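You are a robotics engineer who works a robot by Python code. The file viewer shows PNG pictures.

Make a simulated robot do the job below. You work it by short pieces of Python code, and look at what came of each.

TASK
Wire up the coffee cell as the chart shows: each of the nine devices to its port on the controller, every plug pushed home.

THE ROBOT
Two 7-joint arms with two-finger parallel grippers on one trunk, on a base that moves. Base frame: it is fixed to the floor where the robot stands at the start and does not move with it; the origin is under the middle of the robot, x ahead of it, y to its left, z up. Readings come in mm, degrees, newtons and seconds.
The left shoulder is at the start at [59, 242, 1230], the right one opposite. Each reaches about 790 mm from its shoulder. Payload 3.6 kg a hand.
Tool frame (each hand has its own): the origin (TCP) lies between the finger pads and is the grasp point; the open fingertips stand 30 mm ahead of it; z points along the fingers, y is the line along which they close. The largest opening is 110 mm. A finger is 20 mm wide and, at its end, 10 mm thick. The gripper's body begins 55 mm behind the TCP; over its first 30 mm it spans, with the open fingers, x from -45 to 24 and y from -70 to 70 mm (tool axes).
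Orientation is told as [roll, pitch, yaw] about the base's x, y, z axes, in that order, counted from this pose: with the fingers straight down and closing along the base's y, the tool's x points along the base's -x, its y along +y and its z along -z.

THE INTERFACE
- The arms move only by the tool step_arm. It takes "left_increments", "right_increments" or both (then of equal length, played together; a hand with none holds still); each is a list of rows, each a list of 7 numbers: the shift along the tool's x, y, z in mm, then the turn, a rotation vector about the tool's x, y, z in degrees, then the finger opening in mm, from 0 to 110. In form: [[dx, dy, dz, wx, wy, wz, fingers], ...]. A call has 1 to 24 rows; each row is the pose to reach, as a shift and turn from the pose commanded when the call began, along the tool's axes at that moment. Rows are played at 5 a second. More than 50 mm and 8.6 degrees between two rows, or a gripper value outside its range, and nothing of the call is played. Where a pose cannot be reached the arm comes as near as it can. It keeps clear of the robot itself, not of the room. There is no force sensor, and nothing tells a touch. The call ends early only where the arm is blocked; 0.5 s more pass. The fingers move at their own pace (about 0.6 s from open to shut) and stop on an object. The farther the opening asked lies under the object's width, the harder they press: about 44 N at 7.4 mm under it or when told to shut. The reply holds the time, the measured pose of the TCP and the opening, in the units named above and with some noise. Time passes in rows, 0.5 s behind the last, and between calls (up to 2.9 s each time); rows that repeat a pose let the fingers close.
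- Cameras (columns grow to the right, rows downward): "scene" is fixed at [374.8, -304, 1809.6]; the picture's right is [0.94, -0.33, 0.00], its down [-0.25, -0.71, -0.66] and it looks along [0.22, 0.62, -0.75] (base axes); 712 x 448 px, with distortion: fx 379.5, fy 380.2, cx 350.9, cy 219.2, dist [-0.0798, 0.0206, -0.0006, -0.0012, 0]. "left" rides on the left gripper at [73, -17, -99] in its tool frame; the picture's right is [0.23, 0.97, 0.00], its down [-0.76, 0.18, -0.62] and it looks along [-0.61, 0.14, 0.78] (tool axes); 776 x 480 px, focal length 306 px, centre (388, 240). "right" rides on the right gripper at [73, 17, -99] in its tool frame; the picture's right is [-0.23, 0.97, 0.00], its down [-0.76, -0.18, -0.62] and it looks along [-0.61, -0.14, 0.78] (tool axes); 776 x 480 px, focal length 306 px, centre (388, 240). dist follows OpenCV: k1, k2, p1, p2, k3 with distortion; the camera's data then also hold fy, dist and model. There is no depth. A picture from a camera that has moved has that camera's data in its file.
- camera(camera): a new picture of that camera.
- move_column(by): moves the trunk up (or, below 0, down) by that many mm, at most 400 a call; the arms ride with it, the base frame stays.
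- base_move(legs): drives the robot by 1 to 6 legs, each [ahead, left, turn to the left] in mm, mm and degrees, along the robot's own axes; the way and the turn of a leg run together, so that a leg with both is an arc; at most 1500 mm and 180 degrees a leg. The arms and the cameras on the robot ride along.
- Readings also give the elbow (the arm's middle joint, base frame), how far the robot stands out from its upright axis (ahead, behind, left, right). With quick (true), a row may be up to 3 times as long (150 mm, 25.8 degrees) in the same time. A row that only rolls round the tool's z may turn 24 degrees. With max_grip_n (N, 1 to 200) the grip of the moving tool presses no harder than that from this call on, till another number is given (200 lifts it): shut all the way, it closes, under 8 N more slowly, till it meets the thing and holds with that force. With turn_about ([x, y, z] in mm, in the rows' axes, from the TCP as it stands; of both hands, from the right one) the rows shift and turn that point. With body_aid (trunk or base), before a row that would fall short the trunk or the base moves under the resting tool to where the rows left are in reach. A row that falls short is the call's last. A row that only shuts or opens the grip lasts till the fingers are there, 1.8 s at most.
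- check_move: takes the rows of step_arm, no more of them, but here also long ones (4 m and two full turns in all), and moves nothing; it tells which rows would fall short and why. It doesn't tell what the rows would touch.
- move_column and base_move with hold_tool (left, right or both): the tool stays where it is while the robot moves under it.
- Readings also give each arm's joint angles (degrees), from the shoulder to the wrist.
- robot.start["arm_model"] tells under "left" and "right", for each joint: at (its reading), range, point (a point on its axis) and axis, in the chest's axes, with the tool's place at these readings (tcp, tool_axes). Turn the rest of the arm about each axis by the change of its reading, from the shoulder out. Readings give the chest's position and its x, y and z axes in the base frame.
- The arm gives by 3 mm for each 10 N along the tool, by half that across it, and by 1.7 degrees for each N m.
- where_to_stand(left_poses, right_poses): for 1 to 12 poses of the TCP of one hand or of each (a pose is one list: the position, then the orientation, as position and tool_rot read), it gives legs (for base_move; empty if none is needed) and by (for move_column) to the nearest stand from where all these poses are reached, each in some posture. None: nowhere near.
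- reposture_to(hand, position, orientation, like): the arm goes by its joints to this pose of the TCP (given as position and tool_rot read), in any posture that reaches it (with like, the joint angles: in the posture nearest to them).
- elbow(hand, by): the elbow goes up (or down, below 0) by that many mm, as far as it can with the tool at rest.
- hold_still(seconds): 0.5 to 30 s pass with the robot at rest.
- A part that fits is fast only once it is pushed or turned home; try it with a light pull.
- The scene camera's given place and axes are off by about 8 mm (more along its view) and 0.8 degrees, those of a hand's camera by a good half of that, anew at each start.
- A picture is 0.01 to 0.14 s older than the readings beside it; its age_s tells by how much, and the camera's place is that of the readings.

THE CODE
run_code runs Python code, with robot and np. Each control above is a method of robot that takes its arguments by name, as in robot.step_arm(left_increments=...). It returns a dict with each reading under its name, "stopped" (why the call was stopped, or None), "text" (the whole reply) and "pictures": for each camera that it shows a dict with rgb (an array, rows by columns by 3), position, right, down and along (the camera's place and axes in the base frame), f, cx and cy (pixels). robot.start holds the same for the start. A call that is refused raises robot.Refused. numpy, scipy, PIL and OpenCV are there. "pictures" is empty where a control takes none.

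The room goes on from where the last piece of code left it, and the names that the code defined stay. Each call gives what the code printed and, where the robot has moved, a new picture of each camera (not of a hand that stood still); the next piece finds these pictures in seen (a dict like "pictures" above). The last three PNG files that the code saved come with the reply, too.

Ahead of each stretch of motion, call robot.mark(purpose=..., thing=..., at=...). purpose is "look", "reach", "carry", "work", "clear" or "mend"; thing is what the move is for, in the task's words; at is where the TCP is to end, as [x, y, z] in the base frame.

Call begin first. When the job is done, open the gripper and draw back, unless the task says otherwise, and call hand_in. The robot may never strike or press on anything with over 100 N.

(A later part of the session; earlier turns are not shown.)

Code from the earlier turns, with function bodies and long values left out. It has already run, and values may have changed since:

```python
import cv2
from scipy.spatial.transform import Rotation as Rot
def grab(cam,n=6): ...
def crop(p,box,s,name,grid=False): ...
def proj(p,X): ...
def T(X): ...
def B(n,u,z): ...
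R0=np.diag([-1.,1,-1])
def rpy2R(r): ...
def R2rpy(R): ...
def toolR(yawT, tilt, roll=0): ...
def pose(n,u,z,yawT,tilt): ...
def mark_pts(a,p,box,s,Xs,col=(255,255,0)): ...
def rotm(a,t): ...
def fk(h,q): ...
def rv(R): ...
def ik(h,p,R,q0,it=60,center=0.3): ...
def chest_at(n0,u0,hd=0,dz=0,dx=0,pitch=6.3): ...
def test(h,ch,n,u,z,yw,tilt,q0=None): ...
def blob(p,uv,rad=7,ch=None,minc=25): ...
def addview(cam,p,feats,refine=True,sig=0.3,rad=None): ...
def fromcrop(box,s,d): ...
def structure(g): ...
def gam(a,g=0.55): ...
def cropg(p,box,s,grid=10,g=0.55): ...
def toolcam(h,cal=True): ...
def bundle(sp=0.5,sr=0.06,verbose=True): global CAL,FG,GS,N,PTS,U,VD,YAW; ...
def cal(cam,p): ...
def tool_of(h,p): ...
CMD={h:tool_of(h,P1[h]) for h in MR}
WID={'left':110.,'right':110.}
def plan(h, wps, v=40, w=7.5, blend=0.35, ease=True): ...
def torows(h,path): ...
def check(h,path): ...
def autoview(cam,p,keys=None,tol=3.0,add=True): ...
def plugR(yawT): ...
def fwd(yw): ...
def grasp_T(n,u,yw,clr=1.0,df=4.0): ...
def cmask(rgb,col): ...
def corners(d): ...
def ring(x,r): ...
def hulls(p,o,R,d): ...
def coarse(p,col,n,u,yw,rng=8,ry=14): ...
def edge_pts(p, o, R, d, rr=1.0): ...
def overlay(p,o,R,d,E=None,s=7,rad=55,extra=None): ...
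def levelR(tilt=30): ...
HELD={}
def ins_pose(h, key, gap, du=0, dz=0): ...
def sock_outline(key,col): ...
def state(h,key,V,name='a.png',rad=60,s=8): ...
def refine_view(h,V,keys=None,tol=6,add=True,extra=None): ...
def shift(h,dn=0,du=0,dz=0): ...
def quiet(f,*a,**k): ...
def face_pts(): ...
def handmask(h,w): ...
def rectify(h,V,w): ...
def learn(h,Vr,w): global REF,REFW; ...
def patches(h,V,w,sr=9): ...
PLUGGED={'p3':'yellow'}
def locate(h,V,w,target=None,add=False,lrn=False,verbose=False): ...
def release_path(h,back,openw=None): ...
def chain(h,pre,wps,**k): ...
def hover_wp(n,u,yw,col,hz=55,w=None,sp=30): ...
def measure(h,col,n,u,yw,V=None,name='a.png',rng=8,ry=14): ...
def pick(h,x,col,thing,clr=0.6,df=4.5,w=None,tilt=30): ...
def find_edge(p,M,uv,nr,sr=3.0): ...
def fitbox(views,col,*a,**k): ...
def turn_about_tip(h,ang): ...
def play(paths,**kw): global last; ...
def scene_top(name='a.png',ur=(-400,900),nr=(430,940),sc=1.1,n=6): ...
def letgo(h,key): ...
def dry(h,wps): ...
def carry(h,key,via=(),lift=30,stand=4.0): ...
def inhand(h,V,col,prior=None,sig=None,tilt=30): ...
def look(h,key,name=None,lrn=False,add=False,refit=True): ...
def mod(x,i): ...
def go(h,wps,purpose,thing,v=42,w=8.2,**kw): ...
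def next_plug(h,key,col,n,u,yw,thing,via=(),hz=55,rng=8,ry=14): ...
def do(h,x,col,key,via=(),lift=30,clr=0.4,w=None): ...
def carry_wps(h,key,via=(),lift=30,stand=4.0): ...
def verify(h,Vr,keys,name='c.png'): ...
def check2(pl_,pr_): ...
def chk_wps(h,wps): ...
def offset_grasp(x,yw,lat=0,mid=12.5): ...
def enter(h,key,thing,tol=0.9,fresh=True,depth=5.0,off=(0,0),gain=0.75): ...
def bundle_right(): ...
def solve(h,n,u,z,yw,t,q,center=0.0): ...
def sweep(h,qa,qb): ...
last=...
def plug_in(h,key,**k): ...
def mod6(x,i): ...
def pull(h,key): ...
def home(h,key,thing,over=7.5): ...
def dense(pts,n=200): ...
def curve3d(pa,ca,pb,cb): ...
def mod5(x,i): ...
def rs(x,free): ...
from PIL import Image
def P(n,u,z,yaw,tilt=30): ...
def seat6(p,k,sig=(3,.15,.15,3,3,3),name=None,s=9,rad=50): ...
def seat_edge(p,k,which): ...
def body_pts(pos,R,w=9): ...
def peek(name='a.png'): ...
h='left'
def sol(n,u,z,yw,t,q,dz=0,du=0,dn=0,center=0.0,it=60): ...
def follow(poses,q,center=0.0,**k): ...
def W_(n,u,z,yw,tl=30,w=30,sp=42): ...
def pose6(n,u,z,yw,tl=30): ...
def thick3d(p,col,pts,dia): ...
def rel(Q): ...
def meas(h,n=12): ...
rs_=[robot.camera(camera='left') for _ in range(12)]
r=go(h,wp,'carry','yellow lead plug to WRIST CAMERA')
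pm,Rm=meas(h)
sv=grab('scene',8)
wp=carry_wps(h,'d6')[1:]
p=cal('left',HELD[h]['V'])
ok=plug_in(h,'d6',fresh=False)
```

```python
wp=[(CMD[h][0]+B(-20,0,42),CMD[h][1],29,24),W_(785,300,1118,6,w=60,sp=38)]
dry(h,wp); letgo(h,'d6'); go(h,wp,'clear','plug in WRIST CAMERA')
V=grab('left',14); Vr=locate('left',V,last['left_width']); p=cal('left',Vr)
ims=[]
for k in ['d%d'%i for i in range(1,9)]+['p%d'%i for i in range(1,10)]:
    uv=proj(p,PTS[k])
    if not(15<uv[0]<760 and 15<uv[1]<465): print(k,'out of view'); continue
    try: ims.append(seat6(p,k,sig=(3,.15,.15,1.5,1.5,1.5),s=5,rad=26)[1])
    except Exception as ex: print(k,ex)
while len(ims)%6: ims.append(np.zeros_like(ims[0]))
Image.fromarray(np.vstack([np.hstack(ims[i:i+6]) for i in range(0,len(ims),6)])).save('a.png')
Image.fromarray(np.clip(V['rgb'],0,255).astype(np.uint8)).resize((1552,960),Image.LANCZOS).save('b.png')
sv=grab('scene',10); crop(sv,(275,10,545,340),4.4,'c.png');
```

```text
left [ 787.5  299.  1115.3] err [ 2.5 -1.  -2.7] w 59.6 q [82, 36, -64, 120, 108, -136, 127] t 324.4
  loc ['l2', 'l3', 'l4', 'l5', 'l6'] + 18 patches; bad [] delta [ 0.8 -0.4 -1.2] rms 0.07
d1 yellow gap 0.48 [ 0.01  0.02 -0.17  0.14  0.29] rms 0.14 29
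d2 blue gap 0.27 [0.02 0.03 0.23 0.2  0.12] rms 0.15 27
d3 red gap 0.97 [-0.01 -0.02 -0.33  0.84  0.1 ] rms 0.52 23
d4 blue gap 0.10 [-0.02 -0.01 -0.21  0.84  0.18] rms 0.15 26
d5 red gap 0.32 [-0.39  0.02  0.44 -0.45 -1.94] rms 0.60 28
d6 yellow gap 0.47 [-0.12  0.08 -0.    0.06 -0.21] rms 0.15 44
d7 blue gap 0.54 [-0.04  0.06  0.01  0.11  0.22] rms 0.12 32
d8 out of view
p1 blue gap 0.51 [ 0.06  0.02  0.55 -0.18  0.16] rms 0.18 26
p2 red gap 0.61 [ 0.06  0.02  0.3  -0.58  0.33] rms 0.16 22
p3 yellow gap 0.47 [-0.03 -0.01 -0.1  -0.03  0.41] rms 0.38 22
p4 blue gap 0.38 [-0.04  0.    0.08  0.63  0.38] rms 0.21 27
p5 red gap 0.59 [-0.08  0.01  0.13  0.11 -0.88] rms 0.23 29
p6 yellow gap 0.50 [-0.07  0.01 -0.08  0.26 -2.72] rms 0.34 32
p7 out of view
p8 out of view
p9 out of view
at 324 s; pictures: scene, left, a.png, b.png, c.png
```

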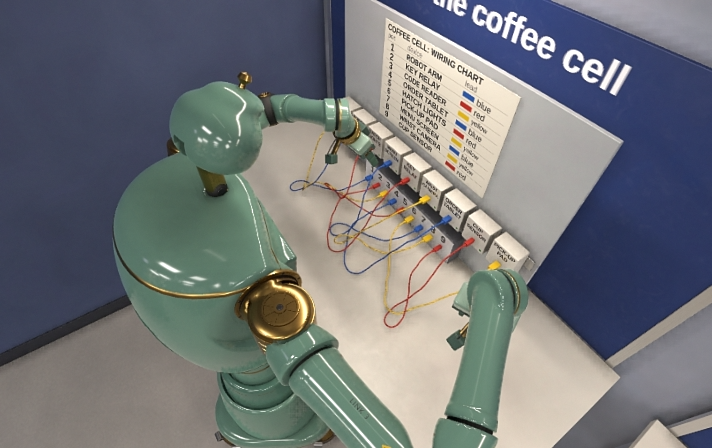

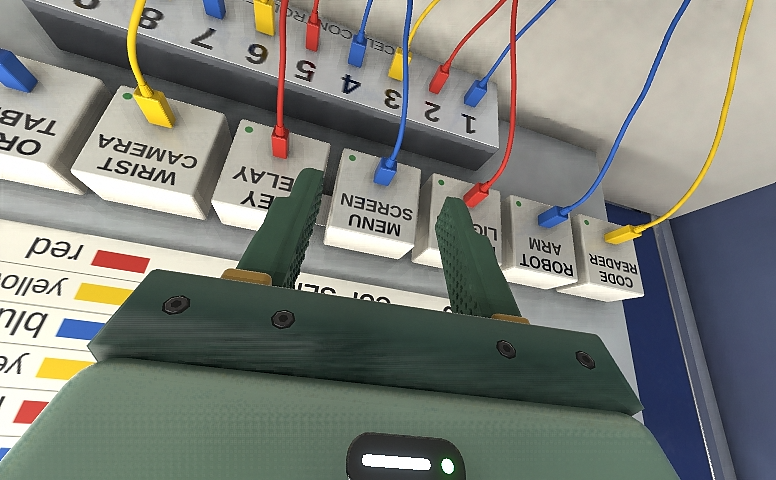

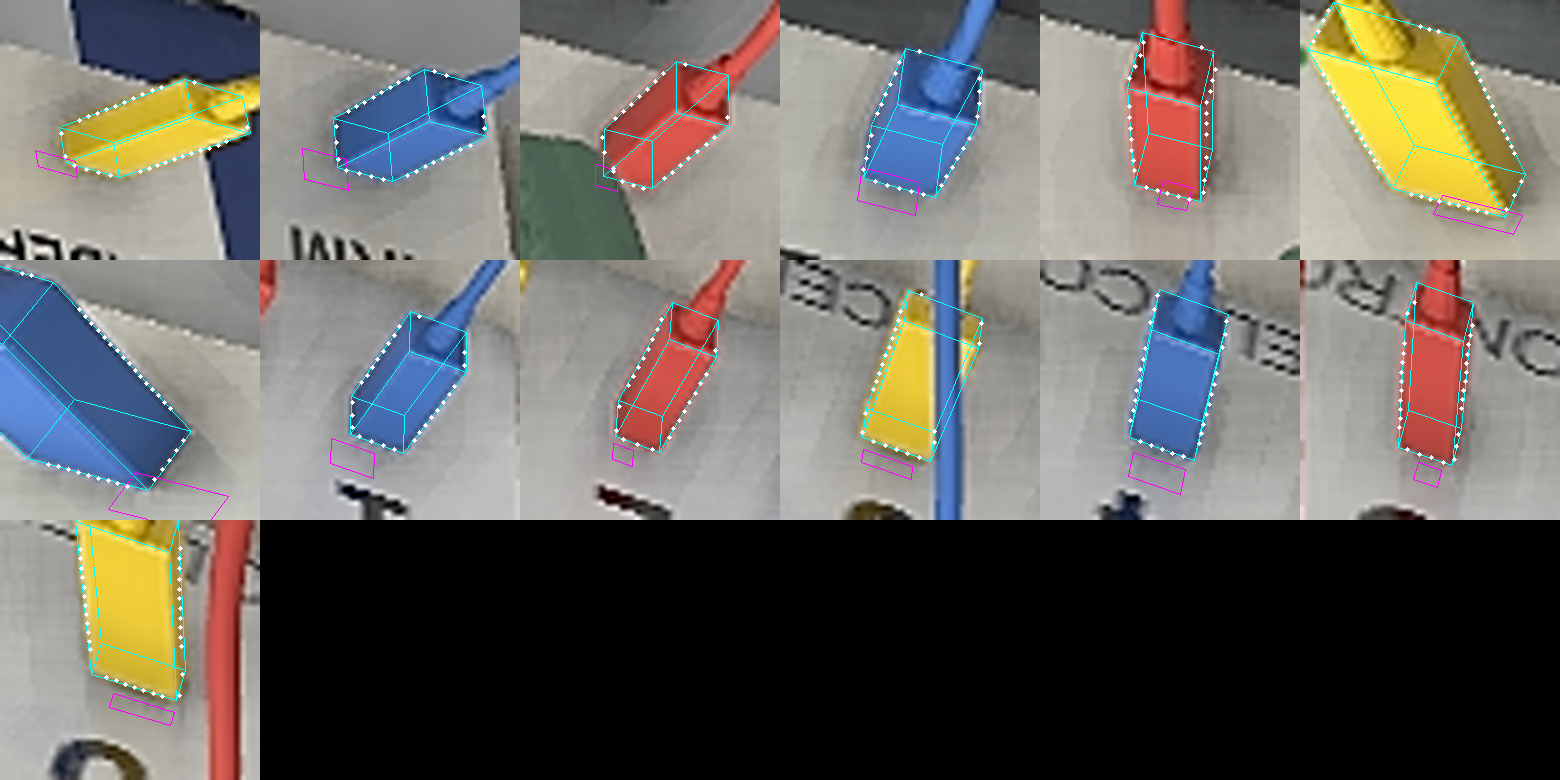

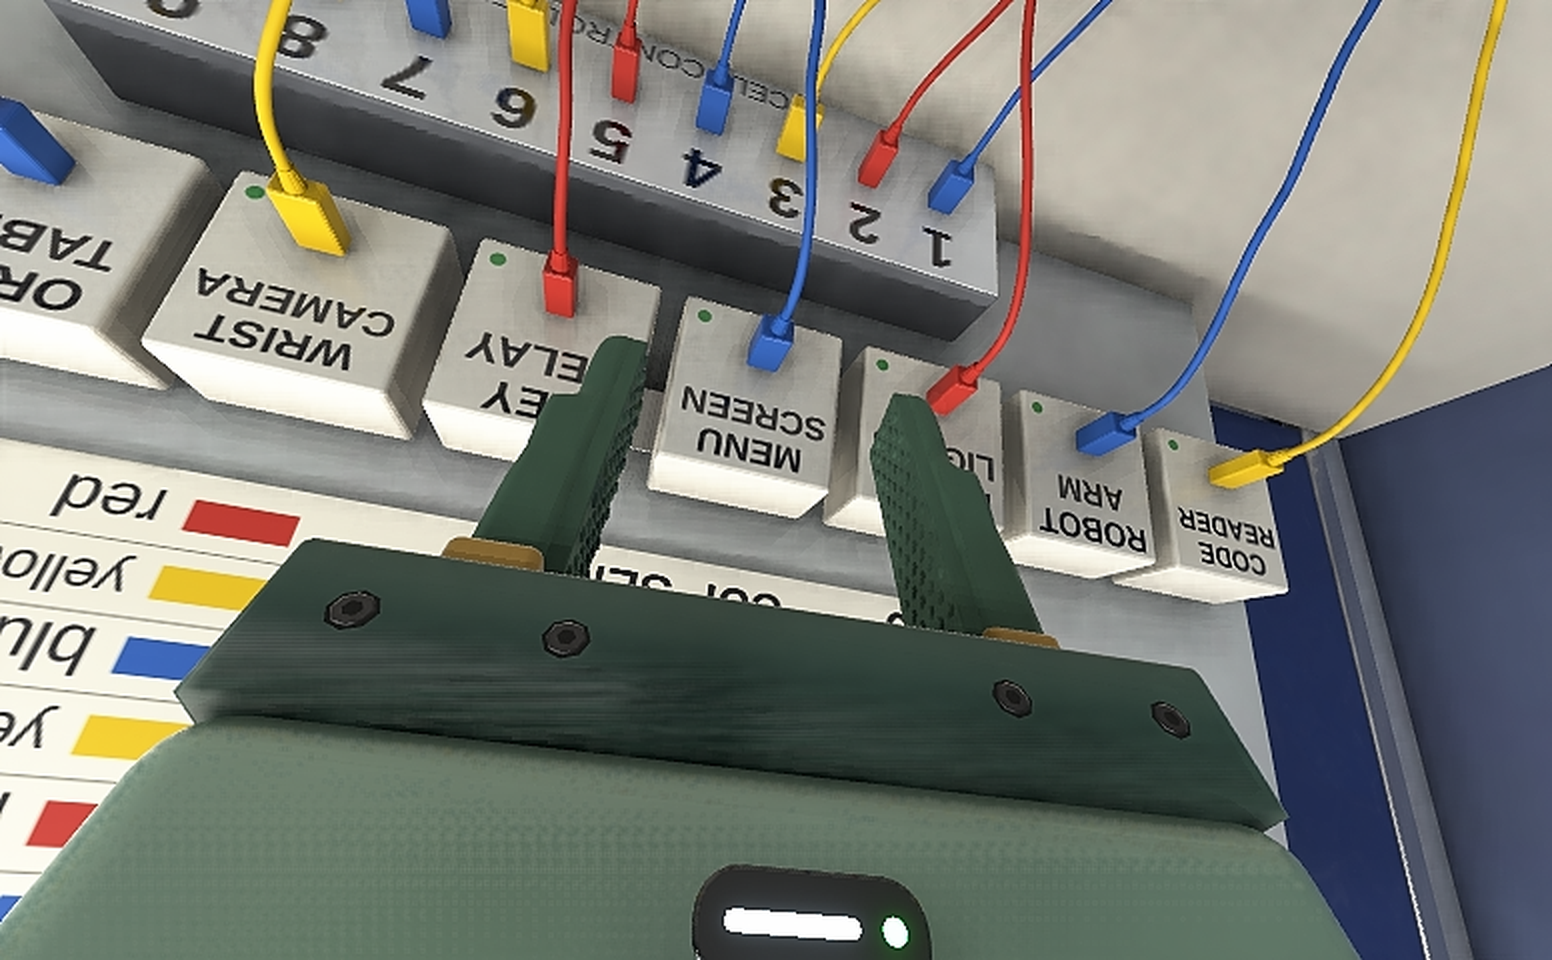

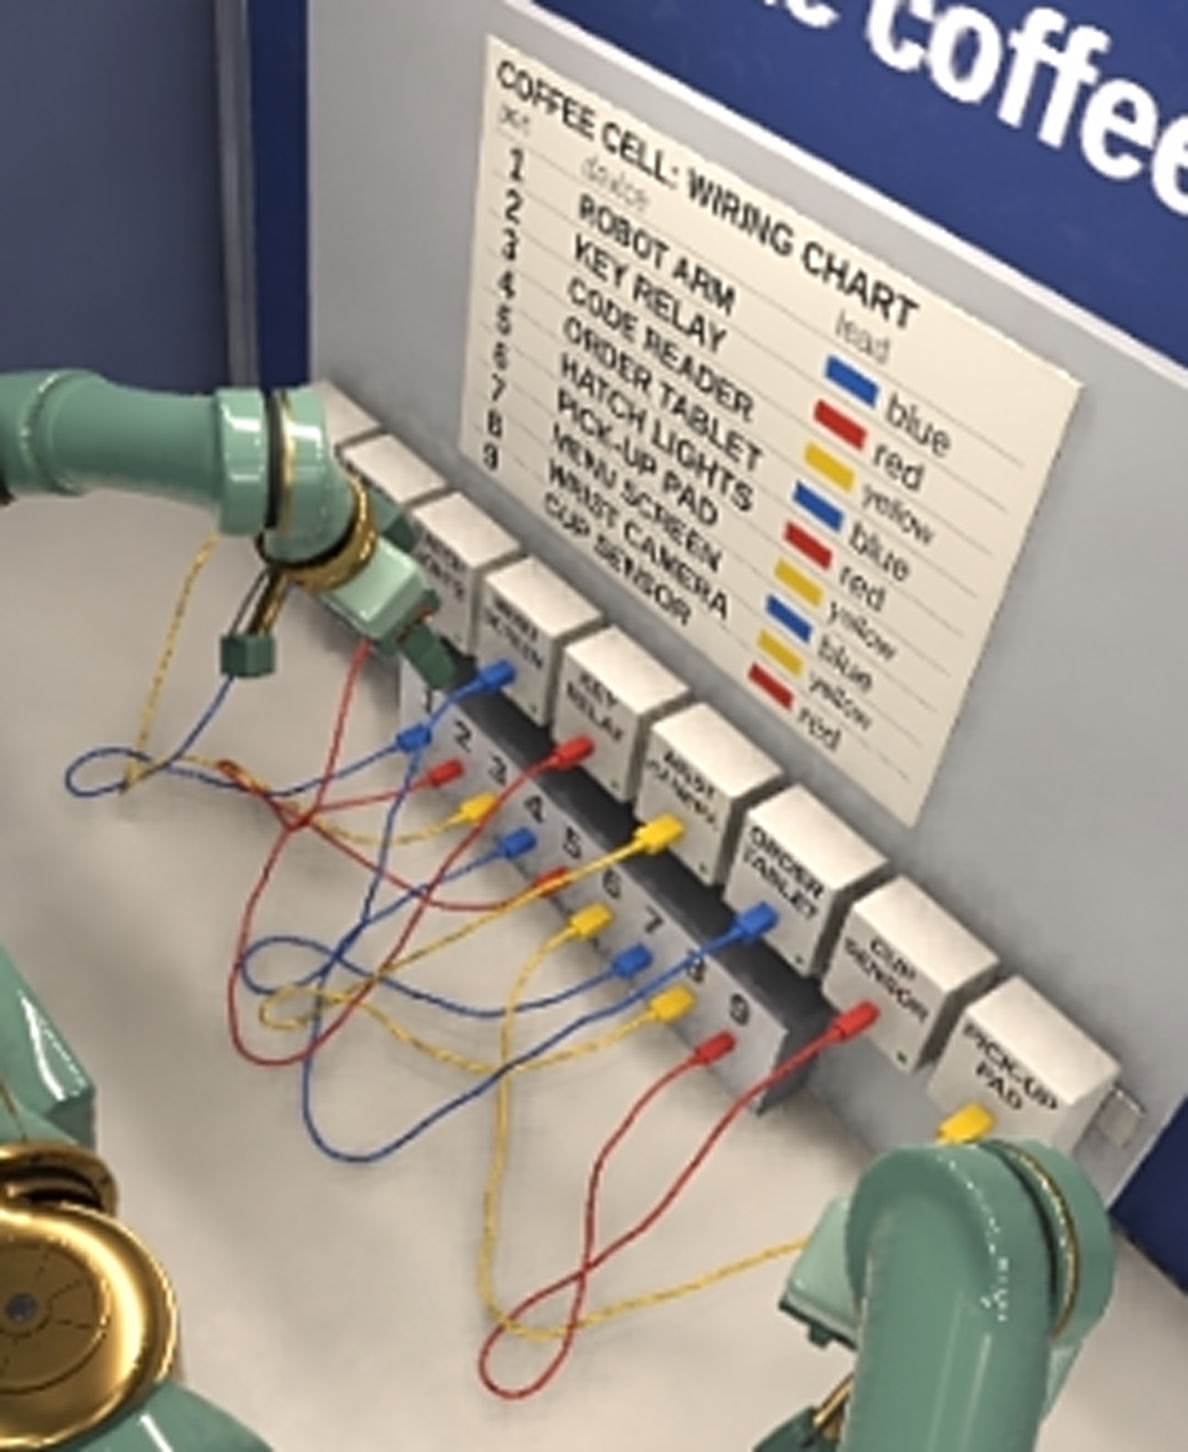

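```python
for k in ['d2','d3','d4','d5','p2','p5']: print(k,PLUGGED[k],'front',seat_edge(p,k,'front'),'rear',seat_edge(p,k,'rear'))
Vq=grab('right',12); pq=cal('right',Vq)
for k in ['d9','p9','p8','p7','p6']:
    try: seat6(pq,k,sig=(3,.6,.6,1.5,1.5,1.5),s=5,rad=26)
    except Exception as ex: print(k,ex)
Image.fromarray(np.clip(gam(Vq['rgb'],0.8),0,255).astype(np.uint8)).resize((1552,960),Image.LANCZOS).save('b.png')
sv=grab('scene',12); crop(sv,(280,160,440,285),9,'c.png');
print(sorted(PLUGGED.items()))
```

```text
d2 blue front (np.float64(0.1), 4) rear (np.float64(-0.06), 4)
d3 red front (np.float64(1.06), 4) rear (np.float64(0.39), 2)
d4 blue front (np.float64(0.14), 5) rear (np.float64(-0.42), 5)
d5 red front (np.float64(0.29), 5) rear (np.float64(0.0), 5)
p2 red front (np.float64(0.57), 3) rear (np.float64(0.46), 1)
p5 red front (np.float64(0.62), 4) rear (np.float64(-0.18), 2)
d9 yellow gap 0.29 [ 0.37  0.14 -0.22  0.76  0.  ] rms 0.22 21
p9 red gap 0.38 [ 0.22  0.16  0.55 -0.35 -0.08] rms 0.46 16
p8 yellow gap 0.20 [ 0.29  0.27  0.67 -0.22 -0.14] rms 0.18 21
p7 blue gap -0.18 [ 0.22  0.25  0.44 -0.08  0.01] rms 0.23 19
p6 yellow gap 0.16 [ 0.29  0.4   0.51 -0.21  0.16] rms 0.29 21
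[('d1', 'yellow'), ('d2', 'blue'), ('d3', 'red'), ('d4', 'blue'), ('d5', 'red'), ('d6', 'yellow'), ('d7', 'blue'), ('d8', 'red'), ('d9', 'yellow'), ('l9', None), ('p1', 'blue'), ('p2', 'red'), ('p3', 'yellow'), ('p4', 'blue'), ('p5', 'red'), ('p6', 'yellow'), ('p7', 'blue'), ('p8', 'yellow'), ('p9', 'red')]
at 324 s; pictures: b.png, c.png
```

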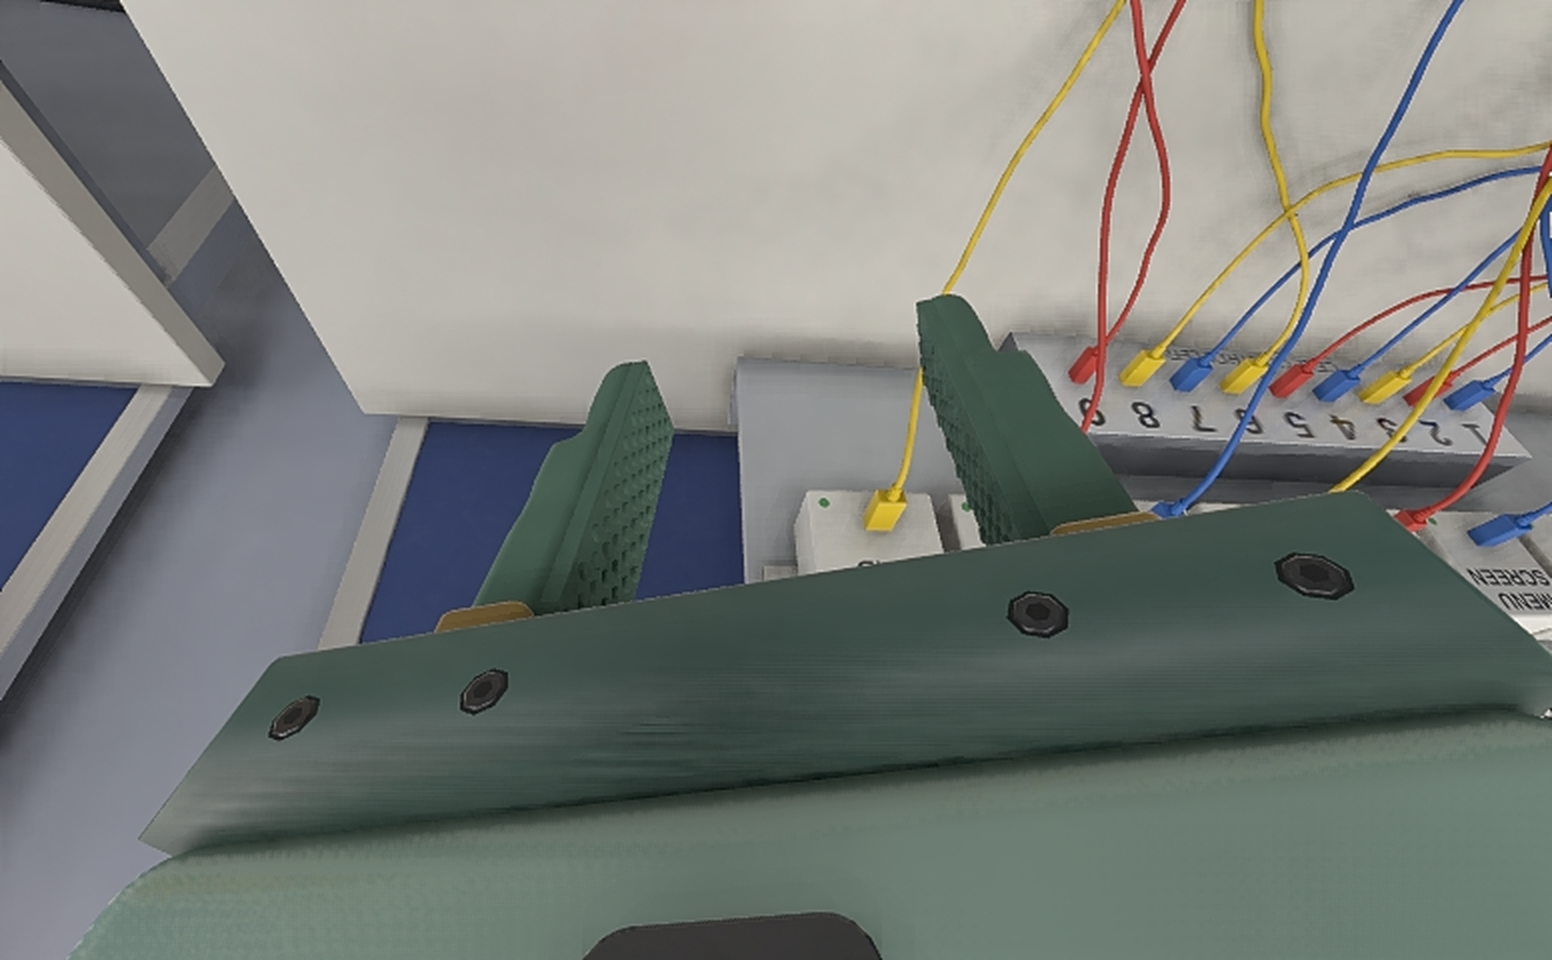

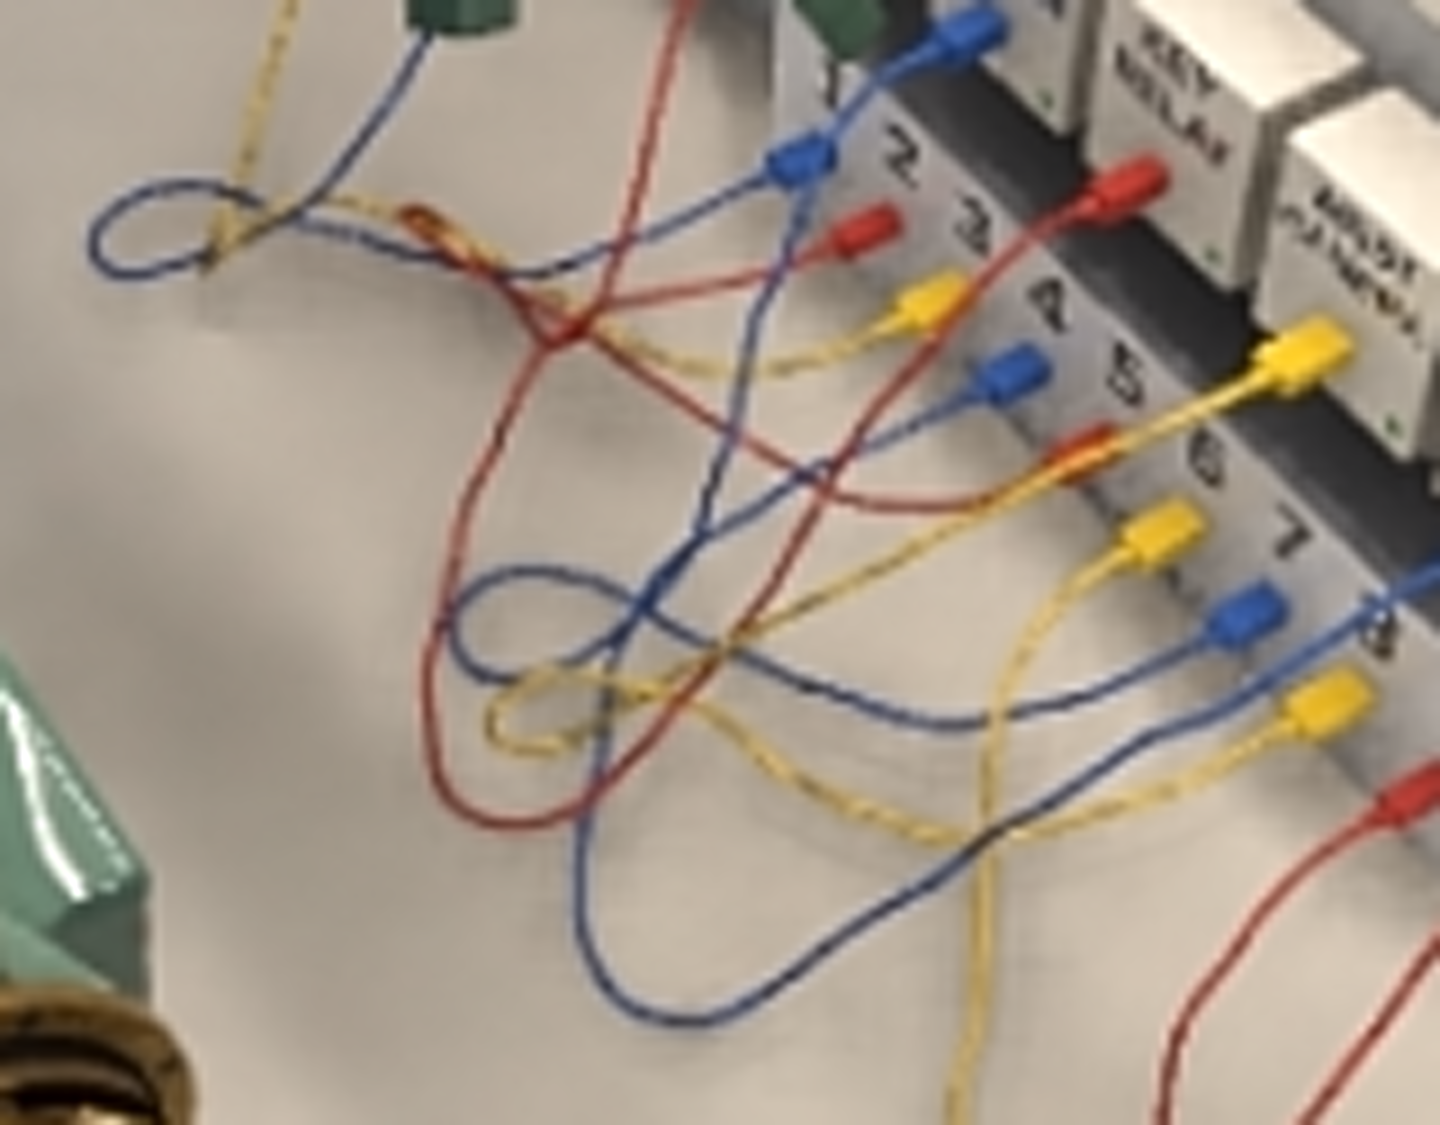

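```python
rgb=p['rgb']; fm=((rgb[...,1]>rgb[...,0]*1.12)&(rgb[...,1]>rgb[...,2]*1.05)).astype(np.uint8)
fm=cv2.dilate(cv2.morphologyEx(fm,cv2.MORPH_OPEN,np.ones((3,3),np.uint8)),np.ones((7,7),np.uint8))
_fe=find_edge
def find_edge(p_,M,uv,nr,rng):
    return None if fm[int(round(uv[1])),int(round(uv[0]))] else _fe(p_,M,uv,nr,rng)
x_,a=seat6(p,'d3',sig=(3,.15,.15,1.5,1.5,1.5),name='a.png',s=14,rad=26)
find_edge=_fe
```

```text
d3 red gap 0.39 [-0.02 -0.02 -0.6   0.55  0.11] rms 0.08 17
at 324 s; pictures: a.png
```

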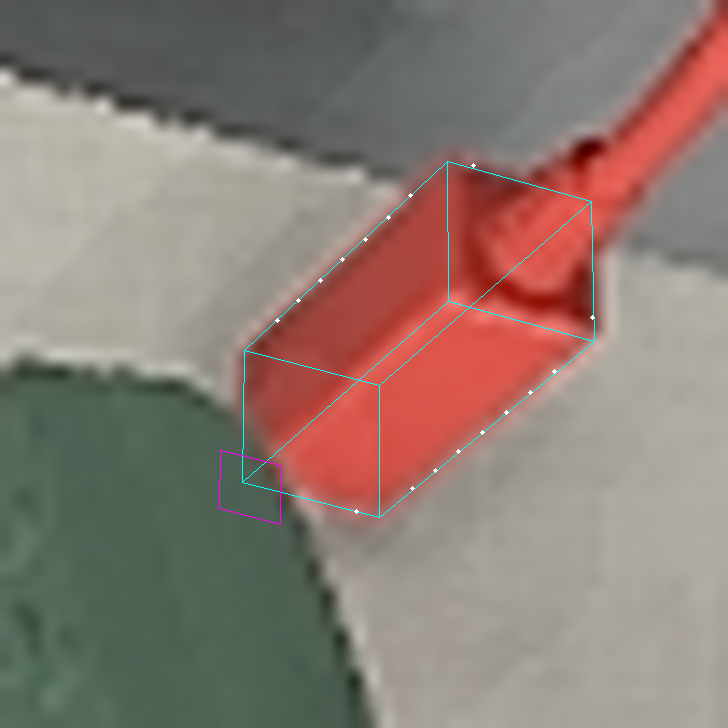

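Request:
hand_in()

```text
Handed in.
```

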